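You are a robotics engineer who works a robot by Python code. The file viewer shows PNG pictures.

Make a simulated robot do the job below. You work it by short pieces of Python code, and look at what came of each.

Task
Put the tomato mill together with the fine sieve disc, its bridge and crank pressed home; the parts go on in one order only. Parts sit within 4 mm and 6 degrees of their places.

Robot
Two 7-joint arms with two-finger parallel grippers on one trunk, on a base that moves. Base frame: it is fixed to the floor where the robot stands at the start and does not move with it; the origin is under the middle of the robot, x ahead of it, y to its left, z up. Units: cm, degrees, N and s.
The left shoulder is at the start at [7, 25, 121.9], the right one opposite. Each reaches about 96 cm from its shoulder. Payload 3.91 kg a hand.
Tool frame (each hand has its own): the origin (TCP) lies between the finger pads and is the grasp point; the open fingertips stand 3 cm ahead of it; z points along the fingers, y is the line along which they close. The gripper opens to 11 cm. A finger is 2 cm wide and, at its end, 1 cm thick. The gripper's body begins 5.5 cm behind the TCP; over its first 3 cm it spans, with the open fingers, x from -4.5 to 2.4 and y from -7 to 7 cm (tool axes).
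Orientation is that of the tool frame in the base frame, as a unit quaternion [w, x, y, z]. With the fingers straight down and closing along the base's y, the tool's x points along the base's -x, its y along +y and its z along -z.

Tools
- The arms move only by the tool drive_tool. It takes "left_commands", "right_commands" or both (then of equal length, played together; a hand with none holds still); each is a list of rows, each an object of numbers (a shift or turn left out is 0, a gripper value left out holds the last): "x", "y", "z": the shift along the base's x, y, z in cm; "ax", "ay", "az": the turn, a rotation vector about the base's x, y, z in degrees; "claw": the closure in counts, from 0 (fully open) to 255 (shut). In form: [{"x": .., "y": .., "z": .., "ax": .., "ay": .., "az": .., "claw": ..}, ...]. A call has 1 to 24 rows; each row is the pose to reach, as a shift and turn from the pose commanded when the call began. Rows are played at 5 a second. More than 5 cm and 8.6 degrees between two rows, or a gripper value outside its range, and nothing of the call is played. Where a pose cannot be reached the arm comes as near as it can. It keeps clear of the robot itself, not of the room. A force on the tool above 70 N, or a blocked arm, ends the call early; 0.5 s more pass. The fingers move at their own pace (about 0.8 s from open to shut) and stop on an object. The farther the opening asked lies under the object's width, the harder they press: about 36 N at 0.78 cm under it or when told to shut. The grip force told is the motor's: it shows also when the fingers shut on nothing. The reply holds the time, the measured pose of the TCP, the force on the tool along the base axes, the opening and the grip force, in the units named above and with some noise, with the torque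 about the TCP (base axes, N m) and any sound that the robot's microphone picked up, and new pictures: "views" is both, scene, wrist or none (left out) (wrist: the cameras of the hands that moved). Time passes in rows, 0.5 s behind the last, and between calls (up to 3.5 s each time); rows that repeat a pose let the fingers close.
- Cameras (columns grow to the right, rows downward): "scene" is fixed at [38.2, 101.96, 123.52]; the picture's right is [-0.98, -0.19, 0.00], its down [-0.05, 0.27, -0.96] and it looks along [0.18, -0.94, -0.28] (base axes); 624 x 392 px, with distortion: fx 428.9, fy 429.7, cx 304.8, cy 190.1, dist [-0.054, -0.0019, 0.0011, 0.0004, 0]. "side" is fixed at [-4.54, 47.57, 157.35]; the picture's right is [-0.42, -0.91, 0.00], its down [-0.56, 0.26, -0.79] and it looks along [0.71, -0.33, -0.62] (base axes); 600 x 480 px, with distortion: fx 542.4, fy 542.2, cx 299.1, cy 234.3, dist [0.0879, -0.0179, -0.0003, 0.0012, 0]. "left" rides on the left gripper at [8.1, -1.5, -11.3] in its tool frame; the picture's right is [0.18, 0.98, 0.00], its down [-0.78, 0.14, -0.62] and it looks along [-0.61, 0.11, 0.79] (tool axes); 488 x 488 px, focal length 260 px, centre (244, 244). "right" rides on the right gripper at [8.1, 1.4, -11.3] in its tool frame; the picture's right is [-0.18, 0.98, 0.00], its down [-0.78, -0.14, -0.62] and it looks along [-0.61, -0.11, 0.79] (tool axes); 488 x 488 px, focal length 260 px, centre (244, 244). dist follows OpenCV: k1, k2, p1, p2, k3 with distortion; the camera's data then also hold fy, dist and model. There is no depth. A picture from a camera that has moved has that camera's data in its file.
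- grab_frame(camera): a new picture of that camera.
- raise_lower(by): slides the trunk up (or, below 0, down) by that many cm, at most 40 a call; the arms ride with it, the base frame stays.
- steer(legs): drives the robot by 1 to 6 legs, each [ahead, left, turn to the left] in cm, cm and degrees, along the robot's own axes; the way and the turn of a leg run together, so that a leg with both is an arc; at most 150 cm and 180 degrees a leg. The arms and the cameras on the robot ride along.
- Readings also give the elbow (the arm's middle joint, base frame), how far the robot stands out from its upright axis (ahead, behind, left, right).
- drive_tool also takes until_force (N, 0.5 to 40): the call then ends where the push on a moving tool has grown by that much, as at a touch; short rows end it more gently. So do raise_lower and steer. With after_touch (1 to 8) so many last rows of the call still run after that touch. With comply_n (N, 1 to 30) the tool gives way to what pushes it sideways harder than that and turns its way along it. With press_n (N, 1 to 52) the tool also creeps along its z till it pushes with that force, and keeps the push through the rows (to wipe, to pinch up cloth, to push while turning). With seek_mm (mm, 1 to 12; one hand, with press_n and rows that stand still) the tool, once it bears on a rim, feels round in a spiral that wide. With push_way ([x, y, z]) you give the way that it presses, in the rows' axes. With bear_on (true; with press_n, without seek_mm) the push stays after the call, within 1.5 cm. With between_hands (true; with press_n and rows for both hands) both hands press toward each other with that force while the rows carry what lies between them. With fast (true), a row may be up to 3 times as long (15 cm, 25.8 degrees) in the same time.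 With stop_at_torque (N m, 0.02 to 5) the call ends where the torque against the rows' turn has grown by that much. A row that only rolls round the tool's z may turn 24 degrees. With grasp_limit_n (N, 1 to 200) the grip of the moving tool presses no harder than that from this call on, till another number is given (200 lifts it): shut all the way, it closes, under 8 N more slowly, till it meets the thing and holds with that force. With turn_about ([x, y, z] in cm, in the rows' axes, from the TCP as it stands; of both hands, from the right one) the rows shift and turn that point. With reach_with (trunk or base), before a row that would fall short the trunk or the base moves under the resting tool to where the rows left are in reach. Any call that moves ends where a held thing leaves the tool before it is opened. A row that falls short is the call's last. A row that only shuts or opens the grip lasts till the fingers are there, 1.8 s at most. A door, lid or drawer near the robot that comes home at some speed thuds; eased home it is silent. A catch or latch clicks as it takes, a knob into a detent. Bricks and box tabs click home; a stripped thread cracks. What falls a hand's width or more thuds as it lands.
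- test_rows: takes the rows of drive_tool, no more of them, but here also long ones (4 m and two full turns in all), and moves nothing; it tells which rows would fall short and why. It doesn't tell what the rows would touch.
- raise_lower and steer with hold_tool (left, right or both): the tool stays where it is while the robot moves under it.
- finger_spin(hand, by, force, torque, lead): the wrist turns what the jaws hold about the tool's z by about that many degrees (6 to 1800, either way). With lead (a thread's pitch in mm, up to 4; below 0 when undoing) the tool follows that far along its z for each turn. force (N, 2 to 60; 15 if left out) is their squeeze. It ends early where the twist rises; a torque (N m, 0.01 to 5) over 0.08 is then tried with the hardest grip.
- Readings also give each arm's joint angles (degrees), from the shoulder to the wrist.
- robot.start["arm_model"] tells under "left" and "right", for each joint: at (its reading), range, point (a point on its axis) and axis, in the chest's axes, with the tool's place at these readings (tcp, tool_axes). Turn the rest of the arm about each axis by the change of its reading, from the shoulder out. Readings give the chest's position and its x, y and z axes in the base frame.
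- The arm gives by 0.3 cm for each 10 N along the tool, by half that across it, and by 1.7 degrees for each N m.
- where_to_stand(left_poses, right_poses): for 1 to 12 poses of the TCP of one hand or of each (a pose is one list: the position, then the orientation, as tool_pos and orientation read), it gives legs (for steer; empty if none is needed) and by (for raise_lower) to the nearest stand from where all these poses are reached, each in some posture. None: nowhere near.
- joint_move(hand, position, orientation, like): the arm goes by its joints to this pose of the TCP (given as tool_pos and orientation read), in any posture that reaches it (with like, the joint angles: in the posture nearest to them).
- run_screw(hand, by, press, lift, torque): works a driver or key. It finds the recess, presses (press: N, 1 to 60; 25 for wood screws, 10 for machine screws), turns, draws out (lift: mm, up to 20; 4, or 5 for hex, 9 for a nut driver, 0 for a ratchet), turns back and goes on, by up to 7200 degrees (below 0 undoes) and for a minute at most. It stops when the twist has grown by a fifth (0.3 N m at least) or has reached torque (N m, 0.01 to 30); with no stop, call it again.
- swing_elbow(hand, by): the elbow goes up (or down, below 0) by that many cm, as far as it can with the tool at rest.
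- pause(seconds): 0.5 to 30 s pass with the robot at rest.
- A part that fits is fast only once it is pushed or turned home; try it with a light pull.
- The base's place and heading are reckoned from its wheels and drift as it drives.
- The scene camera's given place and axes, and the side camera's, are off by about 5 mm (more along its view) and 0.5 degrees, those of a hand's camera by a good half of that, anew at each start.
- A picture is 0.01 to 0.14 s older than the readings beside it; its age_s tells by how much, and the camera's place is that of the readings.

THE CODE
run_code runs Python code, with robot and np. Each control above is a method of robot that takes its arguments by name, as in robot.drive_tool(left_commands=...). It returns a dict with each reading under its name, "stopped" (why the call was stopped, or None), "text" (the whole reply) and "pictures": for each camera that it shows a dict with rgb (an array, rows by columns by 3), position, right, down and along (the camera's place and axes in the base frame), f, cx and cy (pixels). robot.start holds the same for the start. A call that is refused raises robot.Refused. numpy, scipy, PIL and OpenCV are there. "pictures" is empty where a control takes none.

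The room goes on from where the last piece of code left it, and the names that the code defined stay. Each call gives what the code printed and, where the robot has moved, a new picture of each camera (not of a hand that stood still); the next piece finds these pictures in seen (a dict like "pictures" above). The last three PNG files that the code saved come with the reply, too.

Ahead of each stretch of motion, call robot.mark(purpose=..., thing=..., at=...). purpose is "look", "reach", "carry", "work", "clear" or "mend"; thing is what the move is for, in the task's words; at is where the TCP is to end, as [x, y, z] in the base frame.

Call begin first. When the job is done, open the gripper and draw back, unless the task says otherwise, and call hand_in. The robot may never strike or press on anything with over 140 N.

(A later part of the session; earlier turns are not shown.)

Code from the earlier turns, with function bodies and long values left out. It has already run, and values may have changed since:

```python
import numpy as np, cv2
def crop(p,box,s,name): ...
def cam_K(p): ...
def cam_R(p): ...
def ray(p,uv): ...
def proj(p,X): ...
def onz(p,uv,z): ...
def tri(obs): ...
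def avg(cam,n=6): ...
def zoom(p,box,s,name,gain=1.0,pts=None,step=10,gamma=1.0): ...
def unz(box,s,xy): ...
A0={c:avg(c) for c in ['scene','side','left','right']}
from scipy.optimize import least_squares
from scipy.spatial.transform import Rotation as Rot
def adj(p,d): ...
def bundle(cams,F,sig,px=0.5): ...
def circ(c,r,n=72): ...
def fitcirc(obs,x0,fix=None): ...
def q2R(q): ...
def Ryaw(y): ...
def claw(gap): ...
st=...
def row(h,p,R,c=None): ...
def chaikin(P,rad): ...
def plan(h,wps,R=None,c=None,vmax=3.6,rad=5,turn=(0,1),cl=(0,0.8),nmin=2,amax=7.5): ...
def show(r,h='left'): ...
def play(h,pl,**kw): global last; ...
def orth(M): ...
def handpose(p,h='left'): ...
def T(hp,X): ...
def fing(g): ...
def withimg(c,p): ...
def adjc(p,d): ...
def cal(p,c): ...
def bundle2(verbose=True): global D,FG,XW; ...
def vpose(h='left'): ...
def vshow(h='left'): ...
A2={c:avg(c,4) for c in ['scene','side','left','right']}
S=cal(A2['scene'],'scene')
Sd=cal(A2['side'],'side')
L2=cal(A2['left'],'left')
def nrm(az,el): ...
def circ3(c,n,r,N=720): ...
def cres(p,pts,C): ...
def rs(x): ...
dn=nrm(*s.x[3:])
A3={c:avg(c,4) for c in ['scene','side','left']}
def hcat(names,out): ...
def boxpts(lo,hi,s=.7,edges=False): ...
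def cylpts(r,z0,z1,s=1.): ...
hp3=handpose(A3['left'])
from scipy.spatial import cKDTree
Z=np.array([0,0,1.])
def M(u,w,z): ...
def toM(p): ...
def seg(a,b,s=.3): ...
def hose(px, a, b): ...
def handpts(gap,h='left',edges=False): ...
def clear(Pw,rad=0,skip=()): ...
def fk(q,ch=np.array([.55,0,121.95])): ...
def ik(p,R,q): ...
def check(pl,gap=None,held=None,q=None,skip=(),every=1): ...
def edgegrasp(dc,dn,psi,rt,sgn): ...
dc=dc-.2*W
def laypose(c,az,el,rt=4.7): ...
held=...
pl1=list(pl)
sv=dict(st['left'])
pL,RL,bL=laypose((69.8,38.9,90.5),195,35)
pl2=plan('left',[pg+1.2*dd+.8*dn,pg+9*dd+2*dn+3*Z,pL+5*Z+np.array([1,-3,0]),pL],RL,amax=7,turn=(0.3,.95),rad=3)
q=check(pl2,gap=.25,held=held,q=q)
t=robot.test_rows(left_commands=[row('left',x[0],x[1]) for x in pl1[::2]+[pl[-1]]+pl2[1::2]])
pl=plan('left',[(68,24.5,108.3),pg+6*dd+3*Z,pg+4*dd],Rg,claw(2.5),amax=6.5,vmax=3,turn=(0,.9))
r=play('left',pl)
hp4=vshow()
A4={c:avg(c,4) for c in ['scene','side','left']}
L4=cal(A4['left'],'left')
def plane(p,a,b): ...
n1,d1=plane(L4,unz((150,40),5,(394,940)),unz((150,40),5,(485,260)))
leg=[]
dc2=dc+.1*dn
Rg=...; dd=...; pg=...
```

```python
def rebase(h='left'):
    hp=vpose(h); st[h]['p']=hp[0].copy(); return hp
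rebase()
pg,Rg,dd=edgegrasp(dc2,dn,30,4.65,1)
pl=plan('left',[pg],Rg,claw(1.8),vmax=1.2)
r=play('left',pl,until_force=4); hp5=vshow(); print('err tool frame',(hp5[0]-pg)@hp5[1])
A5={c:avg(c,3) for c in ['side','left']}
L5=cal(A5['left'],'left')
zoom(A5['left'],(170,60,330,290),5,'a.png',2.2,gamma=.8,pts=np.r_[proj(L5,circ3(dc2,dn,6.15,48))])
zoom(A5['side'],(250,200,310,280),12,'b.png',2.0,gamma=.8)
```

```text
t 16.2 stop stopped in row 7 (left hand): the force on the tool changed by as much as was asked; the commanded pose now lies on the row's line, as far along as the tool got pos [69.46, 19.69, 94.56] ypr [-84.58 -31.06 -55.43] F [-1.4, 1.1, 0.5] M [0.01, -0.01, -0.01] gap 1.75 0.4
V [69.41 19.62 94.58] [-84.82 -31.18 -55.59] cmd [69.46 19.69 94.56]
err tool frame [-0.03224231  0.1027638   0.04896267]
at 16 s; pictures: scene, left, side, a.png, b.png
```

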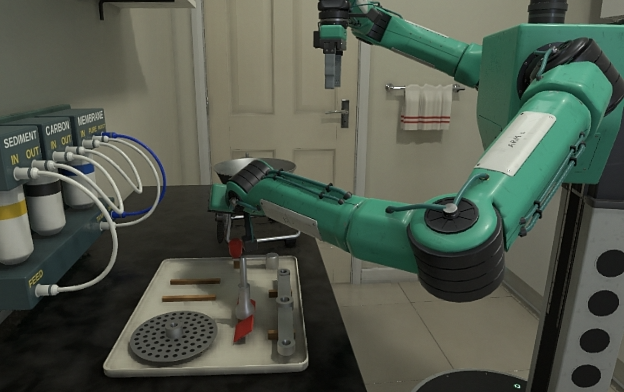

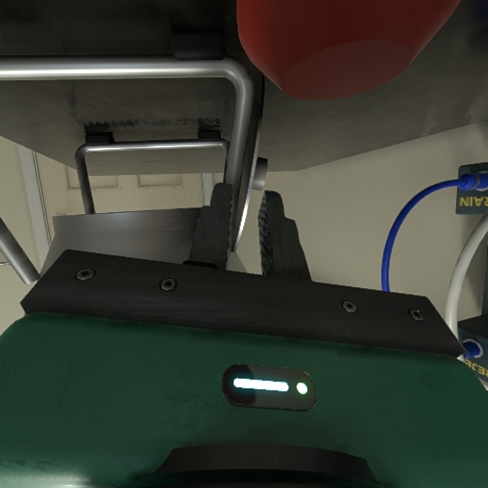

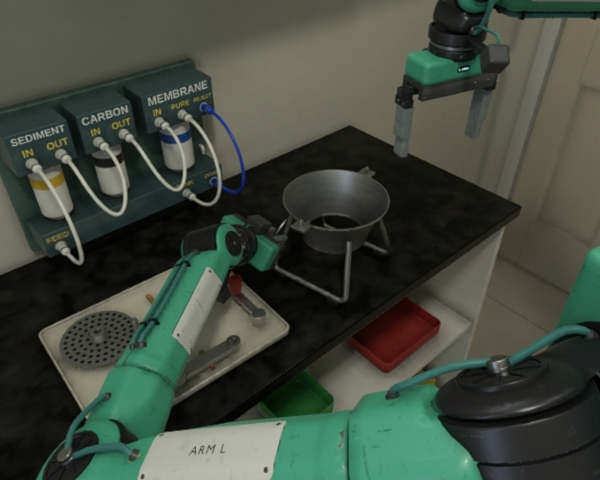

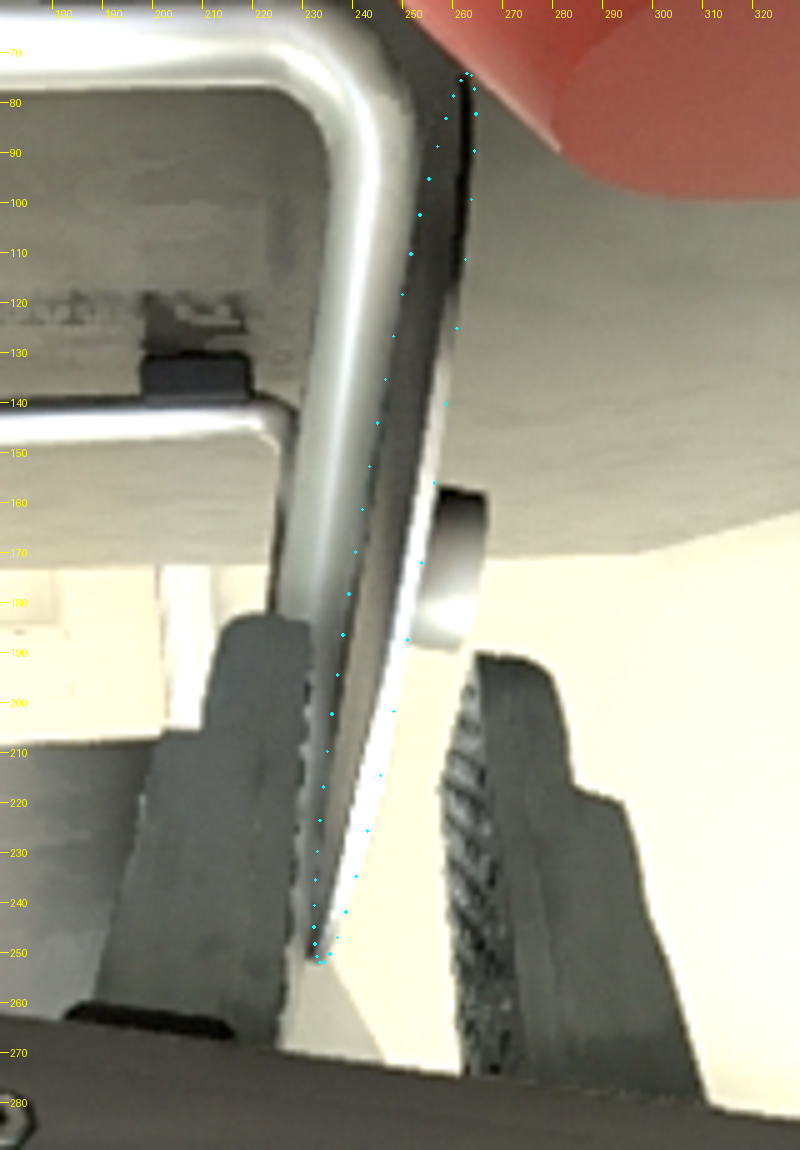

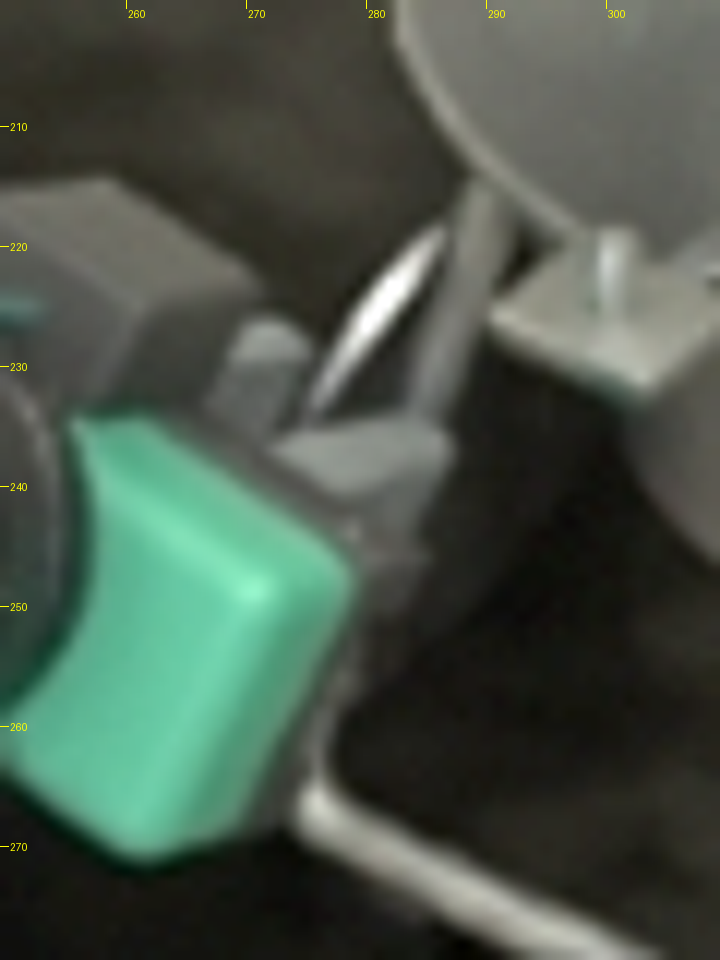

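```python
st['left']['p']=hp5[0].copy(); st['left']['R']=Rg
p0=hp5[0]+.1*dd-.06*dn
r=play('left',[(p0,Rg,claw(1.2)),(p0,Rg,255),(p0,Rg,255)]); 
if 0.02<r['left_finger_gap']<0.5 or r['left_finger_force']>30:
    G2=avg('left',2)
    pl=plan('left',[p0+1.2*dd+.9*dn,p0+3.5*dd+1.8*dn],Rg,vmax=1.0,rad=1)
    check(pl,gap=.25,held=held,every=2)
    r=play('left',pl); vshow()
    G3=avg('left',2)
    zoom(G2,(170,40,330,290),4,'a.png',2.2,gamma=.8); zoom(G3,(170,40,330,290),4,'b.png',2.2,gamma=.8); hcat(['a.png','b.png'],'a.png')
```

```text
t 16.8 stop None pos [69.26, 19.73, 94.63] ypr [-84.47 -31.05 -55.02] F [1.1, -0.2, 0.6] M [0.03, -0.05, 0.02] gap 0.23 35.9
0 [69.3 19.8 94.7] [ 47.  48. -56.  93.  91. -35. -47.] fing:legs 0.24 body:lug 1.88 cam:knob 2.97 arm:paddle 6.18 held:table 0.14
2 [69.4 20.9 95.4] [ 48.  49. -55.  93.  93. -36. -48.] fing:legs 1.36 body:lug 2.7 cam:knob 4.02 arm:paddle 5.97 held:bowl 0.48
4 [69.2 22.4 96.4] [ 48.  51. -54.  93.  95. -37. -49.] fing:legs 3.11 body:lug 3.96 cam:knob 5.65 arm:paddle 5.94 held:bowl 0.87
6 [69.  23.  96.7] [ 48.  51. -54.  93.  96. -37. -50.] fing:legs 3.75 body:lug 4.37 cam:bridge 6.05 arm:paddle 5.96 held:bowl 1.01
t 18.5 stop None pos [69.1, 22.97, 96.67] ypr [-84.63 -31.29 -55.21] F [0.0, -0.2, -0.3] M [0.09, 0.02, 0.01] gap 0.23 36.2
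V [69.24 23.01 96.72] [-84.9  -31.15 -55.45] cmd [69.04 22.98 96.71]
at 19 s; pictures: scene, left, side, b.png, a.png
```

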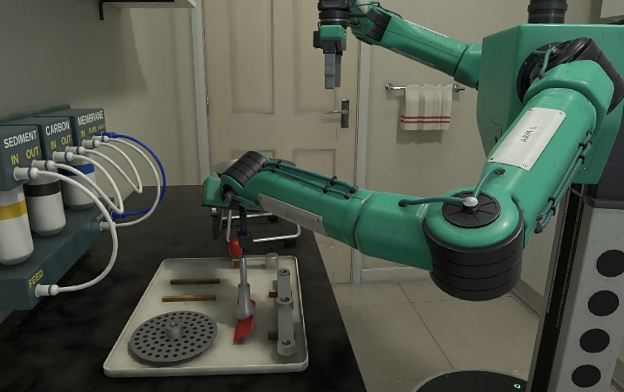

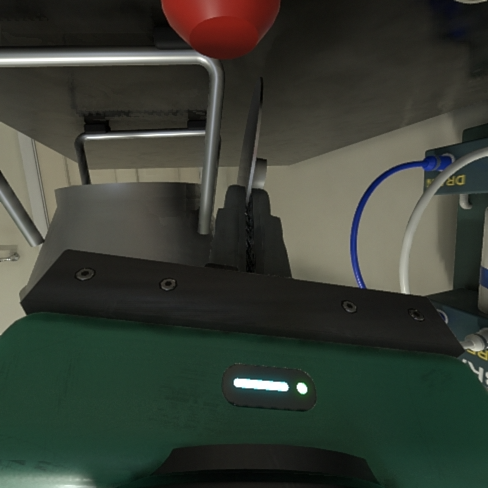

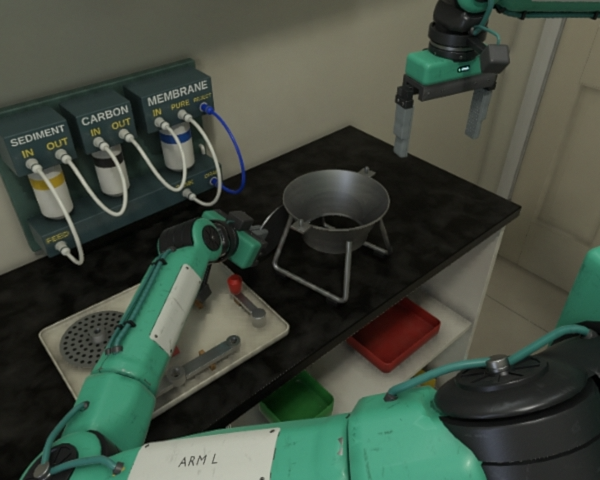

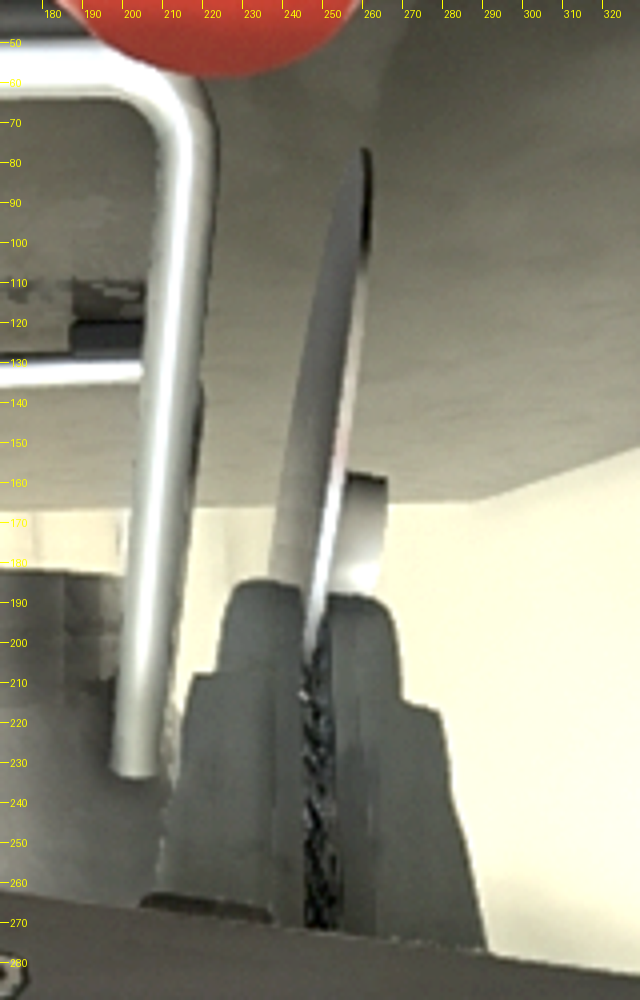

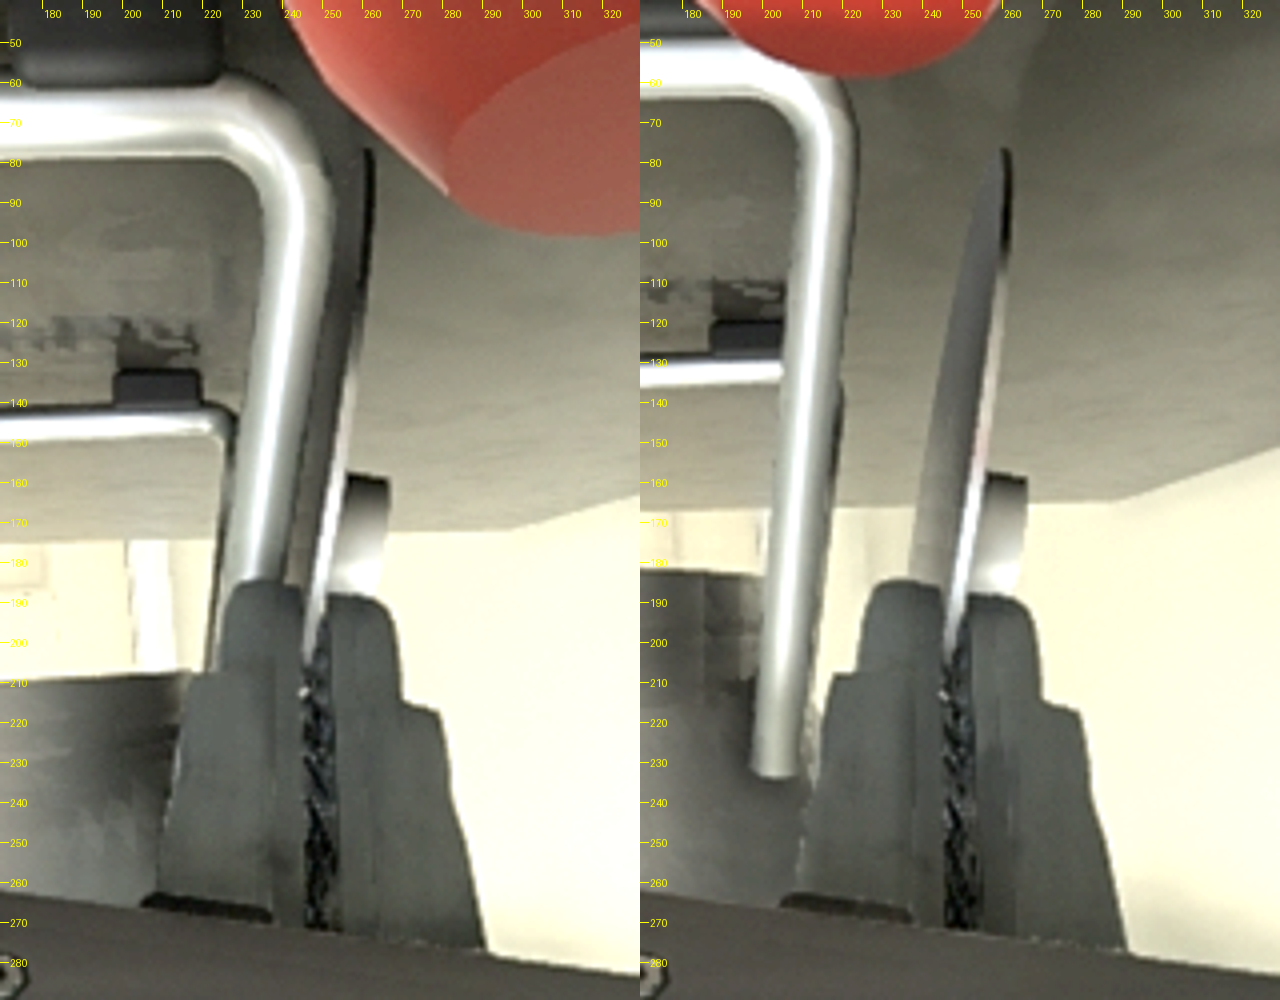

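```python
sk=[onz(S,q_,86.2) for q_ in [(169.6,280.2),(219.6,279.3),(161.5,297.5),(215.3,296.5)]]; print(np.round(sk,2))
R2c=cal(A2['right'],'right'); print(np.round([onz(R2c,q_,86.2) for q_ in [(440.3,201.7),(440.3,163),(474,190.2),(477.2,149)]],2))
E=nrm(14.5,0); cF=np.array([69.95,38.93,86.2])-1.4*E; PV=cF+5.37*E
el=32; bL=nrm(194.5,el)
_,RL,_=laypose(cF,194.5,el); yL=RL.as_matrix()[:,1]
pL=PV+(5.37+4.72+3)*bL+.12*yL
print(pL)
rebase(); cur=st['left']['p']
pl=plan('left',[cur+4*dd+1.2*dn+1*Z,pL+5*Z+np.array([1.5,-3,0]),pL+1.2*Z],RL,amax=5.5,vmax=2.5,turn=(0.1,.92),rad=3)
q=check(pl,gap=.25,held=held,every=2)
check([(pL,RL,0.)],q=q)
robot.mark(purpose='mend',thing='fine sieve disc',at=[float(v) for v in pL])
r=play('left',pl); hp6=vshow(); print(r['left_joint angles'],r['left_elbow'])
A6={c:avg(c,3) for c in ['scene','side','left','right']}
zoom(A6['scene'],(140,200,320,330),6,'a.png',1.6,pts=proj(S,T(hp6,held[:60])))
zoom(A6['right'],(380,90,488,230),7,'b.png',1.2,pts=proj(cal(A6['right'],'right'),T(hp6,held[:60])))
```

```text
[[74.74 37.15 86.2 ]
 [65.95 34.94 86.2 ]
 [73.12 43.1  86.2 ]
 [64.37 40.9  86.2 ]]
[[74.61 37.04 86.2 ]
 [66.02 34.85 86.2 ]
 [73.08 42.88 86.2 ]
 [64.49 40.63 86.2 ]]
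[63.1077528  37.16047456 93.23840894]
0 [69.2 23.1 96.8] [ 47.  51. -53.  93.  96. -38. -50.] fing:legs 3.92 body:lug 4.44 cam:blades 6.15 arm:paddle 5.93 held:bowl 1.16
2 [68.9 24.2 97.8] [ 48.  53. -52.  94.  97. -38. -51.] fing:legs 5.27 body:lug 5.43 cam:blades 6.61 arm:paddle 6.32 held:bowl 1.28
4 [68.3 26.  99.1] [ 51.  57. -56.  99.  83. -39. -40.] fing:knob 6.5 body:lug 6.5 cam:paddle 5.12 arm:paddle 9.03 held:bowl 2.52
6 [67.4 28.  99.5] [ 53.  59. -58. 104.  69. -41. -30.] fing:knob 5.67 body:lug 7.68 cam:paddle 4.42 arm:paddle 10.96 held:tray 3.05
8 [66.5 30.  99.1] [ 53.  61. -59. 108.  55. -45. -23.] fing:knob 4.89 body:lug 8.33 cam:paddle 4.97 arm:paddle 12.06 held:tray 2.87
10 [65.6 32.  98.7] [ 52.  62. -60. 111.  42. -51. -18.] fing:knob 5.11 body:bridge 8.99 cam:paddle 5.85 arm:paddle 12.8 held:tray 3.77
12 [64.7 33.9 97.9] [ 50.  63. -61. 114.  30. -57. -14.] fing:knob 5.23 body:bridge 7.77 cam:paddle 6.04 arm:paddle 13.05 held:table 4.17
14 [63.9 35.5 96.5] [ 48.  63. -63. 115.  18. -63. -12.] fing:knob 5.89 body:bridge 6.04 cam:paddle 6.23 arm:paddle 12.89 held:tray 3.46
16 [63.3 36.7 95. ] [ 46.  62. -64. 115.  10. -65. -10.] fing:knob 6.68 body:bridge 4.28 cam:paddle 6.07 arm:bridge 12.25 held:tray 2.8
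18 [63.1 37.2 94.4] [ 46.  63. -65. 115.  10. -65. -10.] fing:blades 6.41 body:bridge 3.71 cam:paddle 5.75 arm:bridge 11.77 held:table 2.3
0 [63.1 37.2 93.2] [ 45.  62. -65. 114.   8. -64.  -9.] fing:table 1.28 body:bridge 2.57 cam:paddle 5.19 arm:bridge 10.65
t 22.8 stop None pos [62.82, 37.13, 94.47] ypr [-64.18 -55.02  21.43] F [-0.1, -1.0, -1.6] M [-0.01, 0.05, 0.01] gap 0.23 35.7
V [62.86 37.14 94.49] [-64.36 -55.13  21.31] cmd [63.11 37.16 94.44]
[44.9, 62.9, -63.4, 116.2, 9.6, -65.5, -10.2] [21.62, 59.66, 108.65]
at 23 s; pictures: scene, left, side, a.png, b.png
```

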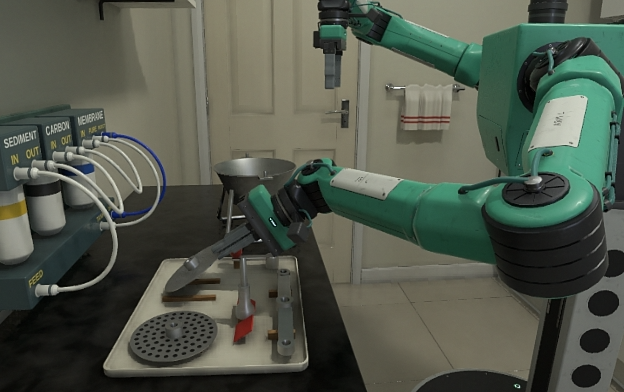

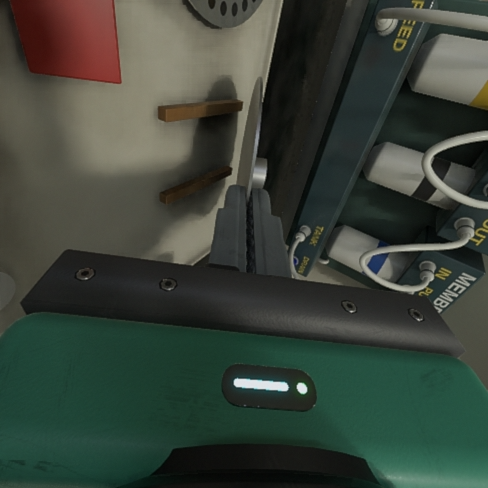

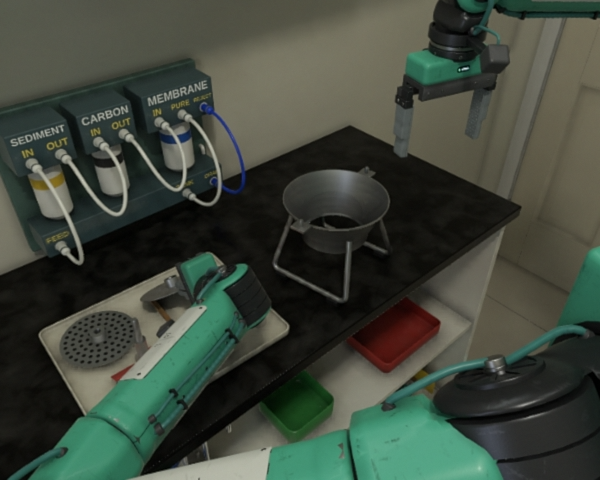

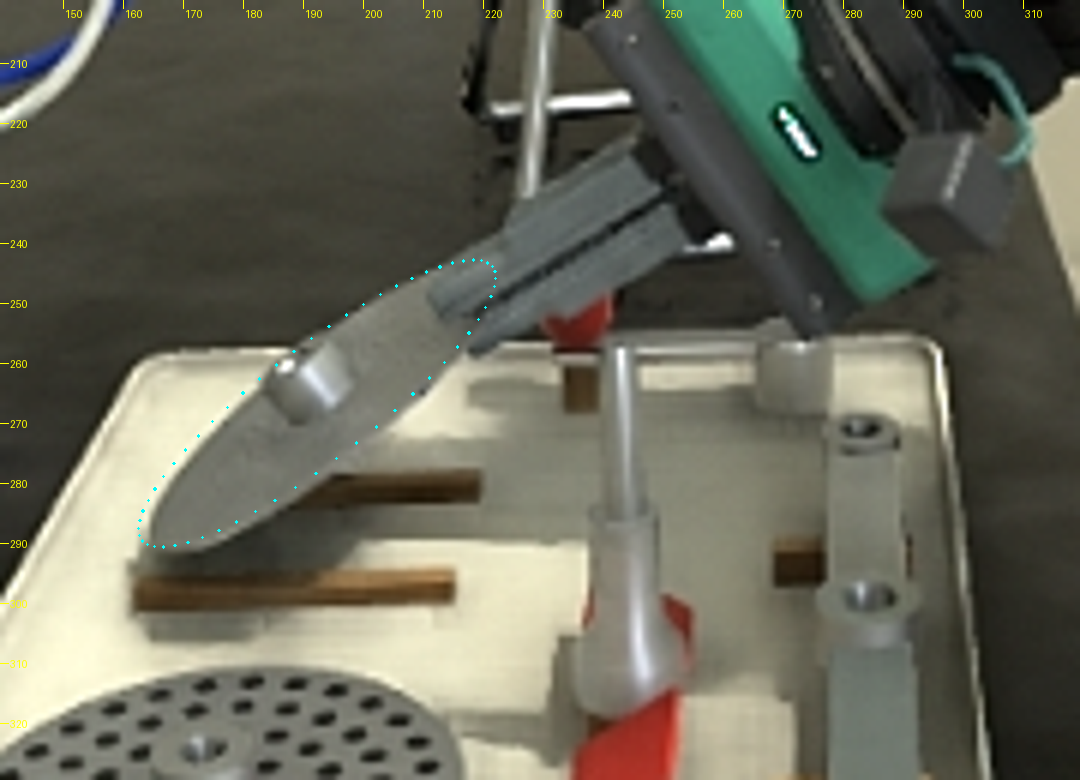

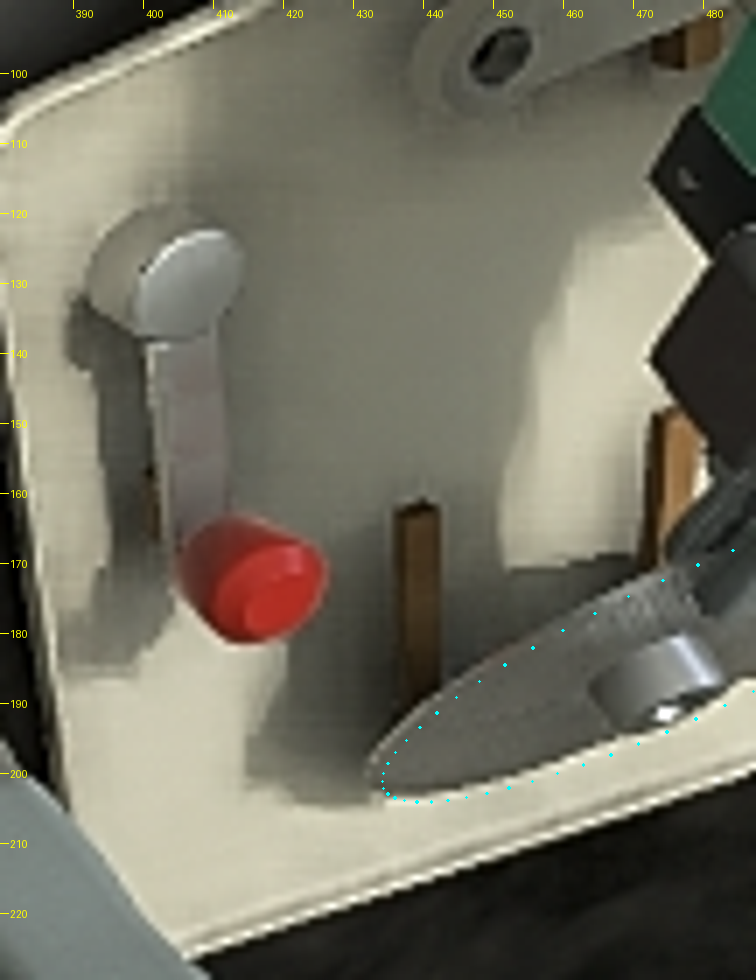

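```python
st['left']['p']=hp6[0].copy()
a=np.array([63.0,37.15,93.36])
pl=plan('left',[a],RL,vmax=.6)
n=12
for i in range(1,n+1):
    s=i/n; pl.append((a-.55*s*s*bL-.15*s*Z,RL,claw(.2+10.8*s)))
check(pl[-1:])
r=play('left',pl); hp7=vshow(); print(r['text'][-300:])
A7={c:avg(c,3) for c in ['scene','left']}
zoom(A7['scene'],(140,200,320,330),6,'a.png',1.6)
```

```text
0 [63.5 37.3 92.9] [ 44.  62. -64. 113.   8. -63. -10.] fing:table 0.96 body:bridge 2.41 cam:paddle 4.74 arm:bridge 10.22
t 26.5 stop None pos [63.44, 37.15, 92.84] ypr [-64.26 -55.07  21.41] F [-0.1, -0.3, 0.2] M [0.0, 0.01, 0.0] gap 10.99 0.1
V [63.45 37.09 92.75] [-64.35 -55.07  21.49] cmd [63.45 37.27 92.92]
]
left joints allow a turn about the tool's z of: [200.0, -270.0]
trunk travel left (down, up): [-65.5, 28.5]
robot x, y, heading: [0.11, 0.09, 0.0]
stands out: [69.5, 29.0, 67.7, 41.1]
chest position: [0.51, 0.24, 122.02]
chest axes: [[1.0, 0.0, -0.0036], [0.0, 1.0, -0.0013], [0.0036, 0.0013, 1.0]]
at 26 s; pictures: scene, left, side, a.png
```

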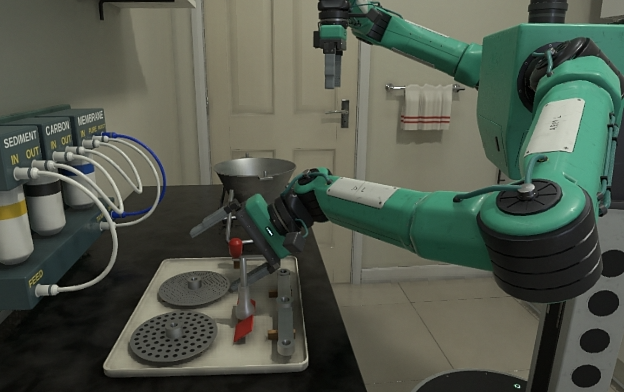

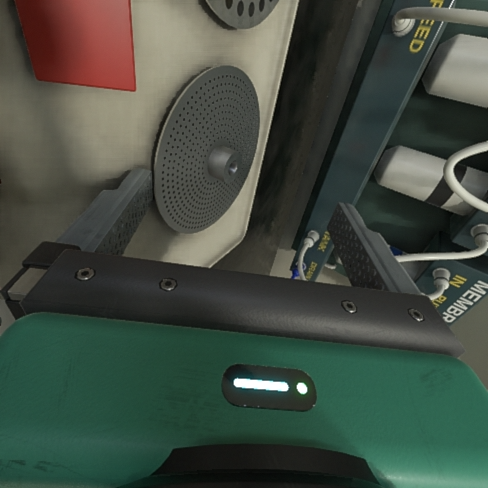

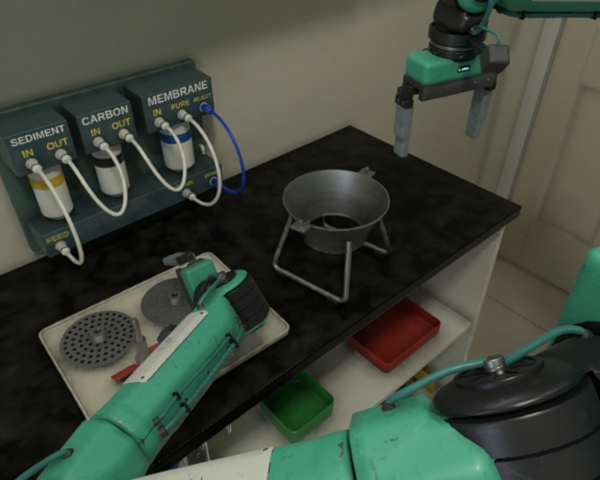

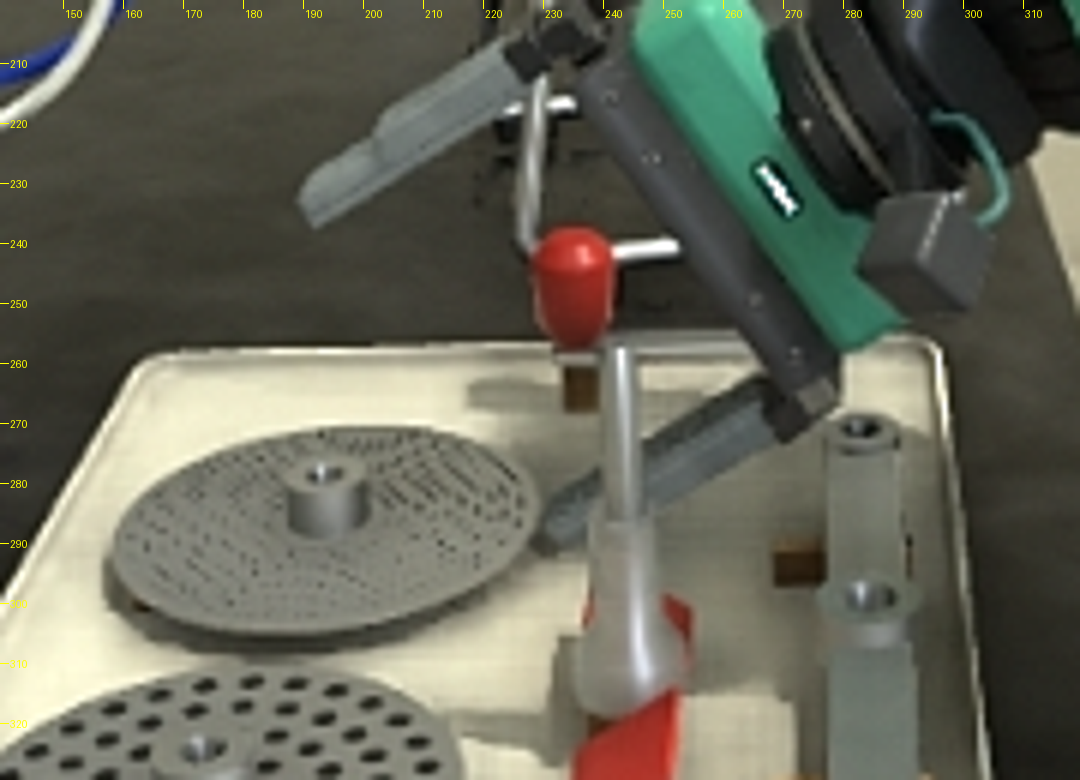

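```python
L7=cal(A7['left'],'left')
hb,e=tri([(S,unz((140,200),6,(322,474))),(L7,(233,167.5))]); print(hb,e)
st['left']['p']=hp7[0].copy()
cur=hp7[0]
robot.mark(purpose='reach',thing='fine sieve disc',at=[float(hb[0]),float(hb[1]),89.55])
pl=plan('left',[cur-1.2*E+.5*Z,cur-.5*E+4.5*Z,(hb[0],hb[1],97.5),(hb[0],hb[1],93.0)],Ryaw(-45),claw(4.2),amax=6.5,vmax=2.5,turn=(0.2,.9),cl=(.12,.7),rad=3)
q=check(pl,every=2)
for p_,R_,c_ in pl[:8]:
    Pf=T((p_,R_.as_matrix()),handpts(11*(1-c_/255))['fing']); m=np.linalg.norm(Pf[:,:2]-hb[:2],axis=1)
    print(round(np.hypot(np.maximum(m-6.15,0),Pf[:,2]-86.35).min(),2),end=' ')
r=play('left',pl); hp8=vshow()
A8={c:avg(c,3) for c in ['scene','left']}
L8=cal(A8['left'],'left')
zoom(A8['left'],(185,140,315,260),8,'a.png',1.6,pts=proj(L8,circ([hb[0],hb[1],87.88],1.21,24)))
```

```text
[69.27213335 38.68204952 87.8800588 ] [array([0.1, 0.2]), array([0.3, 0.2])]
0 [63.3 37.1 92.8] [ 43.  62. -64. 114.   8. -64.  -9.] fing:table 0.85 body:bridge 2.24 cam:paddle 4.9 arm:bridge 10.19
2 [62.6 36.9 93.8] [ 44.  63. -64. 116.   8. -65. -10.] fing:table 1.83 body:bridge 2.96 cam:paddle 5.93 arm:bridge 11.36
4 [62.7 36.9 95.6] [ 46.  63. -63. 116.  14. -68. -12.] fing:blades 3.81 body:bridge 5.13 cam:paddle 6.97 arm:paddle 13.03
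6 [63.9 37.2 97. ] [ 52.  60. -60. 112.  30. -75. -16.] fing:blades 5.49 body:bridge 8.03 cam:paddle 7.83 arm:paddle 13.4
8 [65.7 37.7 97.4] [ 56.  56. -58. 104.  43. -81. -19.] fing:knob 6.2 body:knob 9.2 cam:paddle 8.28 arm:paddle 13.01
10 [67.5 38.2 97.3] [ 59.  52. -57.  95.  53. -88. -21.] fing:knob 6.83 body:hoses 8.06 cam:paddle 8.95 arm:paddle 12.34
12 [68.9 38.6 96.2] [ 61.  47. -56.  83.  60. -93. -22.] fing:knob 7.1 body:hoses 5.13 cam:paddle 9.28 arm:paddle 11.09
14 [69.3 38.7 94.4] [ 62.  43. -55.  73.  67. -98. -23.] fing:knob 6.53 body:hoses 3.4 cam:paddle 9.02 arm:hoses 7.62
16 [69.3 38.7 93.2] [ 61.  43. -56.  73.  66. -97. -23.] fing:table 5.33 body:hoses 3.42 cam:paddle 7.96 arm:hoses 7.07
17 [69.3 38.7 93. ] [ 61.  43. -56.  73.  66. -97. -23.] fing:table 5.17 body:hoses 3.43 cam:paddle 7.83 arm:hoses 7.01
0.42 0.88 1.54 2.12 3.11 4.16 4.93 5.53 t 30.3 stop None pos [69.29, 38.66, 93.08] ypr [-4.528e+01  4.000e-02 -1.100e-01] F [-0.1, 0.1, -0.4] M [0.0, -0.01, 0.0] gap 4.16 0.1
V [69.34 38.7  93.04] [-4.538e+01  3.000e-02 -1.700e-01] cmd [69.27 38.68 93.  ]
at 30 s; pictures: scene, left, side, a.png
```

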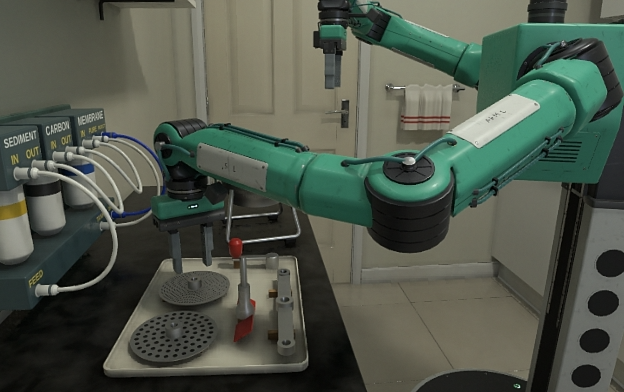

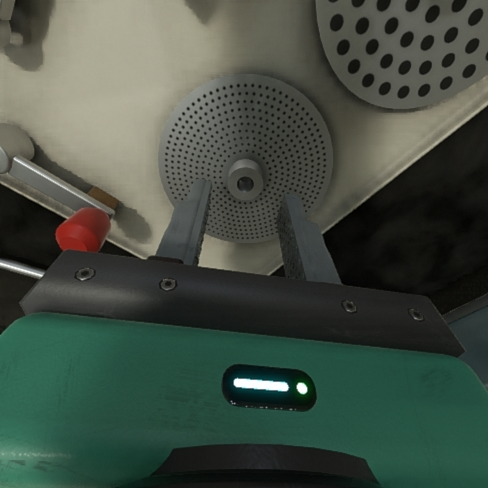

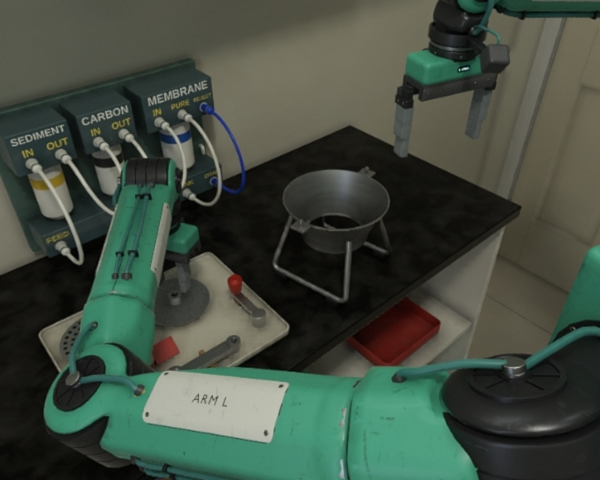

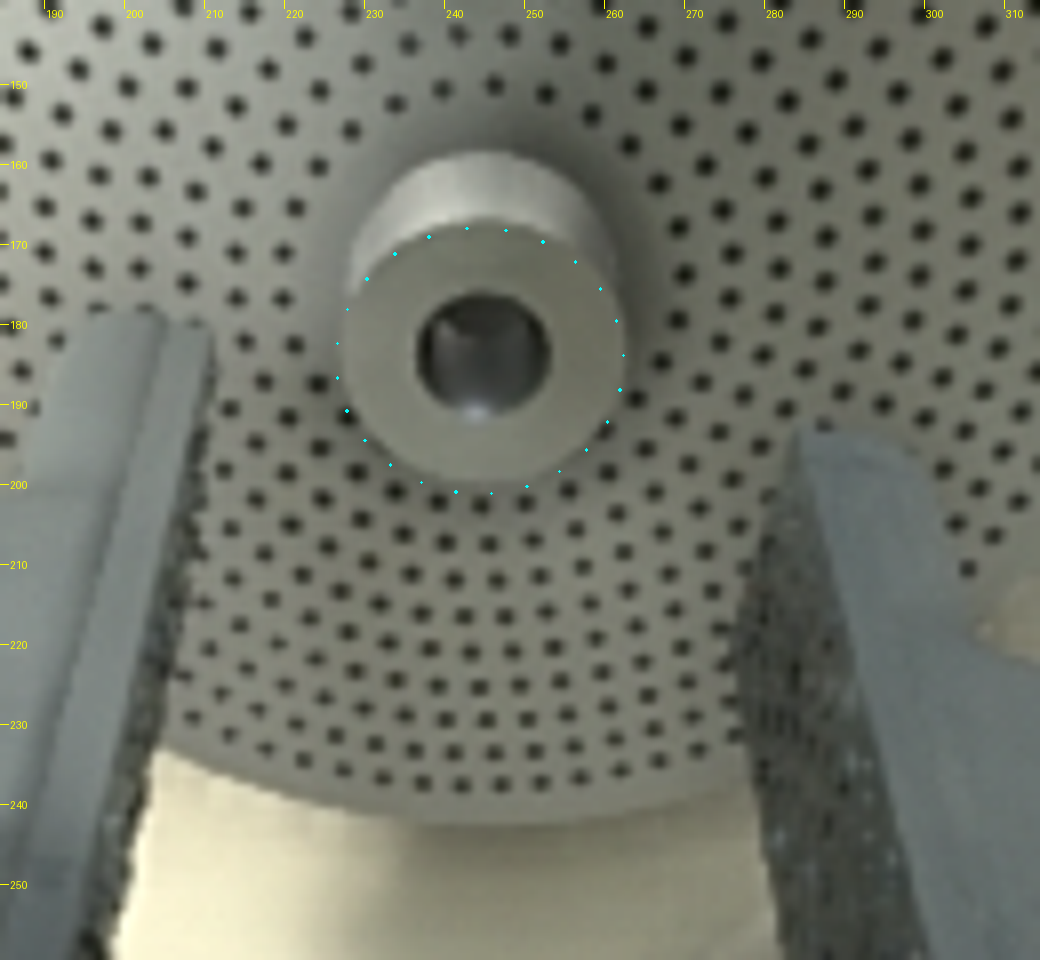

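```python
hb2=onz(L8,unz((185,140),8,(483,354)),87.88); print(hb2)
st['left']['p']=hp8[0].copy()
Ry=Ryaw(-45); x,y=hb2[:2]
pl=[((x,y,z),Ry,claw(3.6)) for z in (92.0,91,90.2,89.85,89.7,89.55,89.4,89.3,89.2,89.1)]
r=play('left',pl,until_force=3); hp9=vshow()
```

```text
[69.19221458 38.76945069 87.88      ]
t 32.9 stop stopped in row 8 (left hand): the force on the tool changed by as much as was asked; the commanded pose now lies on the row's line, as far along as the tool got pos [69.18, 38.91, 89.6] ypr [-4.528e+01  4.000e-02 -1.100e-01] F [0.4, -0.9, 0.2] M [-0.02, -0.05, -0.01] gap 3.6 0.1
V [69.19 38.9  89.69] [-4.54e+01  3.00e-02 -2.50e-01] cmd [69.18 38.91 89.6 ]
at 33 s; pictures: scene, left, side
```

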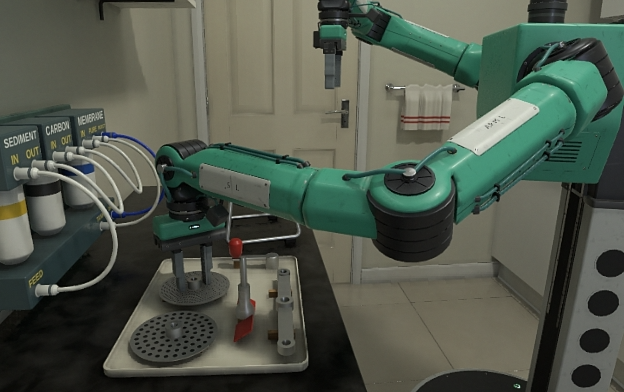

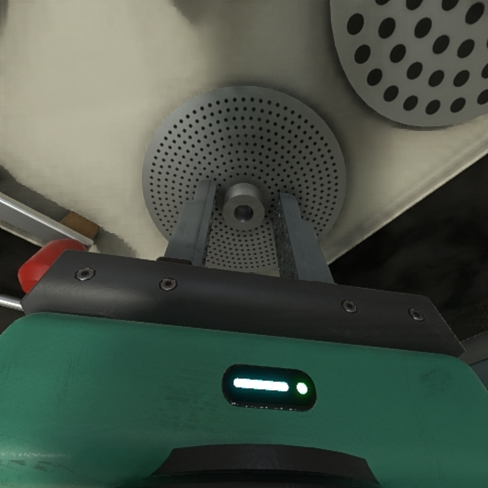

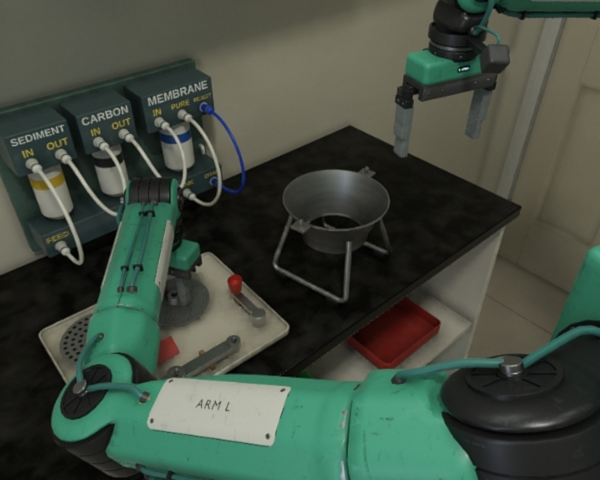

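```python
p0=st['left']['p']+np.array([-0.03,-.1,-.02])
r=play('left',[(p0,Ry,claw(3.2)),(p0,Ry,255),(p0,Ry,255)])
Ga=avg('left',3)
robot.mark(purpose='carry',thing='fine sieve disc',at=[67.25,7.3,96.5])
r=play('left',plan('left',[p0+2*Z],Ry,vmax=.9))
Gb=avg('left',3)
r=robot.pause(seconds=1.5); show(r)
Gc=avg('left',3)
def holes(p):
    g=cv2.cvtColor(p['rgb'],cv2.COLOR_RGB2GRAY).astype(np.float32)
    return g/cv2.GaussianBlur(g,(0,0),4)
def shift(a,b,boxes=((215,105,275,165),(160,150,200,200),(295,160,335,210))):
    out=[]
    for x0,y0,x1,y1 in boxes:
        wm=np.eye(2,3,dtype=np.float32)
        try:
            cc,wm=cv2.findTransformECC(holes(a)[y0:y1,x0:x1],holes(b)[y0:y1,x0:x1],wm,cv2.MOTION_TRANSLATION,(3,100,1e-6),None,1); out.append((wm[:,2].round(2).tolist(),round(cc,2)))
        except Exception as e: out.append(None)
    return out
print(shift(Ga,Gb)); print(shift(Gb,Gc))
for g,nm in((Ga,'a'),(Gb,'b'),(Gc,'c')): zoom(g,(135,75,360,280),3,nm+'.png',1.6,step=20)
hcat(['a.png','b.png','c.png'],'d.png')
import os
for nm in 'abc': os.remove(nm+'.png')
```

```text
t 33.8 stop None pos [69.15, 38.83, 89.77] ypr [-44.67   0.27   0.24] F [1.0, 0.2, 0.2] M [0.01, -0.02, -0.01] gap 2.16 35.5
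t 34.9 stop None pos [68.99, 38.78, 91.66] ypr [-44.67   0.27   0.24] F [1.0, 0.6, -1.2] M [0.01, -0.02, -0.01] gap 2.16 36.2
t 36.4 stop None pos [68.97, 38.78, 91.66] ypr [-44.67   0.27   0.24] F [-0.5, 0.5, -1.8] M [0.0, 0.0, 0.0] gap 2.16 36.7
[([-0.009999999776482582, -0.009999999776482582], 1.0), ([-0.0, 0.009999999776482582], 1.0), ([0.0, -0.019999999552965164], 1.0)]
[([-0.019999999552965164, 0.009999999776482582], 1.0), ([-0.0, 0.019999999552965164], 1.0), ([-0.009999999776482582, -0.009999999776482582], 1.0)]
at 36 s; pictures: scene, left, side
```

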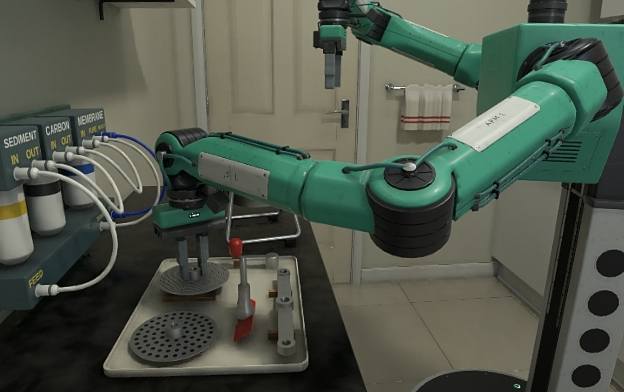

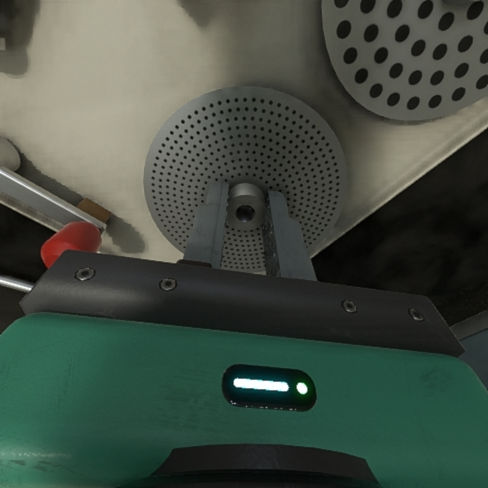

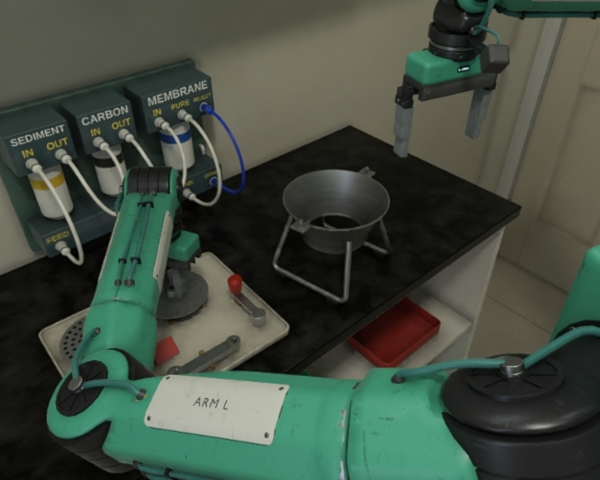

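```python
from scipy.ndimage import map_coordinates
def edgepts(p,C,w=3,sign=0,thr=1.5,mask=None):
    g=cv2.GaussianBlur(cv2.cvtColor(p['rgb'],cv2.COLOR_RGB2GRAY).astype(np.float32),(0,0),.6)
    uv=proj(p,C);cen=uv.mean(0);out=[];N=len(uv);s=np.arange(-w,w+.01,.1)
    for i in range(N):
        if not(3<uv[i,0]<g.shape[1]-4 and 3<uv[i,1]<g.shape[0]-4):continue
        if mask and not mask(*uv[i]):continue
        t=uv[(i+1)%N]-uv[i-1];n=np.array([t[1],-t[0]]);n/=np.linalg.norm(n)
        if n@(uv[i]-cen)<0:n=-n
        q=uv[i]+s[:,None]*n; v=map_coordinates(g,[q[:,1],q[:,0]],order=3,mode='nearest'); d=np.gradient(v,.1)
        d=np.abs(d) if sign==0 else d*sign; k=d.argmax()
        if d[k]>thr and 0<k<len(s)-1: out.append(q[k])
    return np.array(out)
def fitc(obs,x0,fix=None):
    def res(x):
        r=[]
        for p,pts in obs: r+=cres(p,pts,circ(x[:3],x[3],720))
        if fix: r+=[(x[i]-v)*1000 for i,v in fix.items()]
        return np.array(r)
    x0=np.array(x0,float); free=[i for i in range(4) if not fix or i not in fix]
    if fix:
        for i,v in fix.items(): x0[i]=v
    def rf(y): x=x0.copy();x[free]=y;return res(x)
    s=least_squares(rf,x0[free],diff_step=1e-4,loss='cauchy',f_scale=.4); x0[free]=s.x
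    return x0.round(3),round(float(np.median(np.abs(s.fun))),2),len(s.fun)
nf=lambda u,v: v<240+.13*u-8 and not(212<u<295 and v>178)
e_in=edgepts(L2,circ([67.2,7.3,93.1],5.55,90),4,1,mask=nf)
e_rim=edgepts(L2,circ([67.2,7.3,101.15],9.75,120),5,-1,mask=nf)
R0c=cal(A0['right'],'right')
e_in_r=edgepts(R0c,circ([67.3,7.3,93.1],5.55,60),2,1)
print(fitc([(L2,e_in)],[67.2,7.3,93.1,5.55],{2:93.1}),fitc([(L2,e_in),(R0c,e_in_r)],[67.2,7.3,93.1,5.55]))
print(fitc([(L2,e_rim)],[67.2,7.3,101.15,9.75],{2:101.15}),fitc([(L2,e_rim)],[67.2,7.3,101.15,9.75],{2:101.0}))
Lg=cal(Gc,'left');hpc=handpose(Gc)
zoom(A2['left'],(265,0,355,95),10,'a.png',1.6)
zoom(Gc,(190,160,310,280),8,'b.png',1.8,pts=proj(Lg,T(hpc,circ([0,0,1.8],1.21,24))))
zoom(A8['scene'],(200,145,320,255),5,'c.png',1.4)
sd=avg('side',4);print('mill shift in side cam',shift(A0['side'],sd,((290,160,395,305),)))
```

```text
(array([67.231,  7.388, 93.1  ,  5.599]), 0.09, 71) (array([67.226,  7.398, 93.17 ,  5.594]), 0.23, 126)
(array([ 67.284,   7.372, 101.15 ,   9.799]), 0.13, 82) (array([ 67.343,   7.316, 101.   ,   9.884]), 0.13, 82)
mill shift in side cam [([0.019999999552965164, -0.03999999910593033], 0.99)]
at 36 s; pictures: a.png, b.png, c.png
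```

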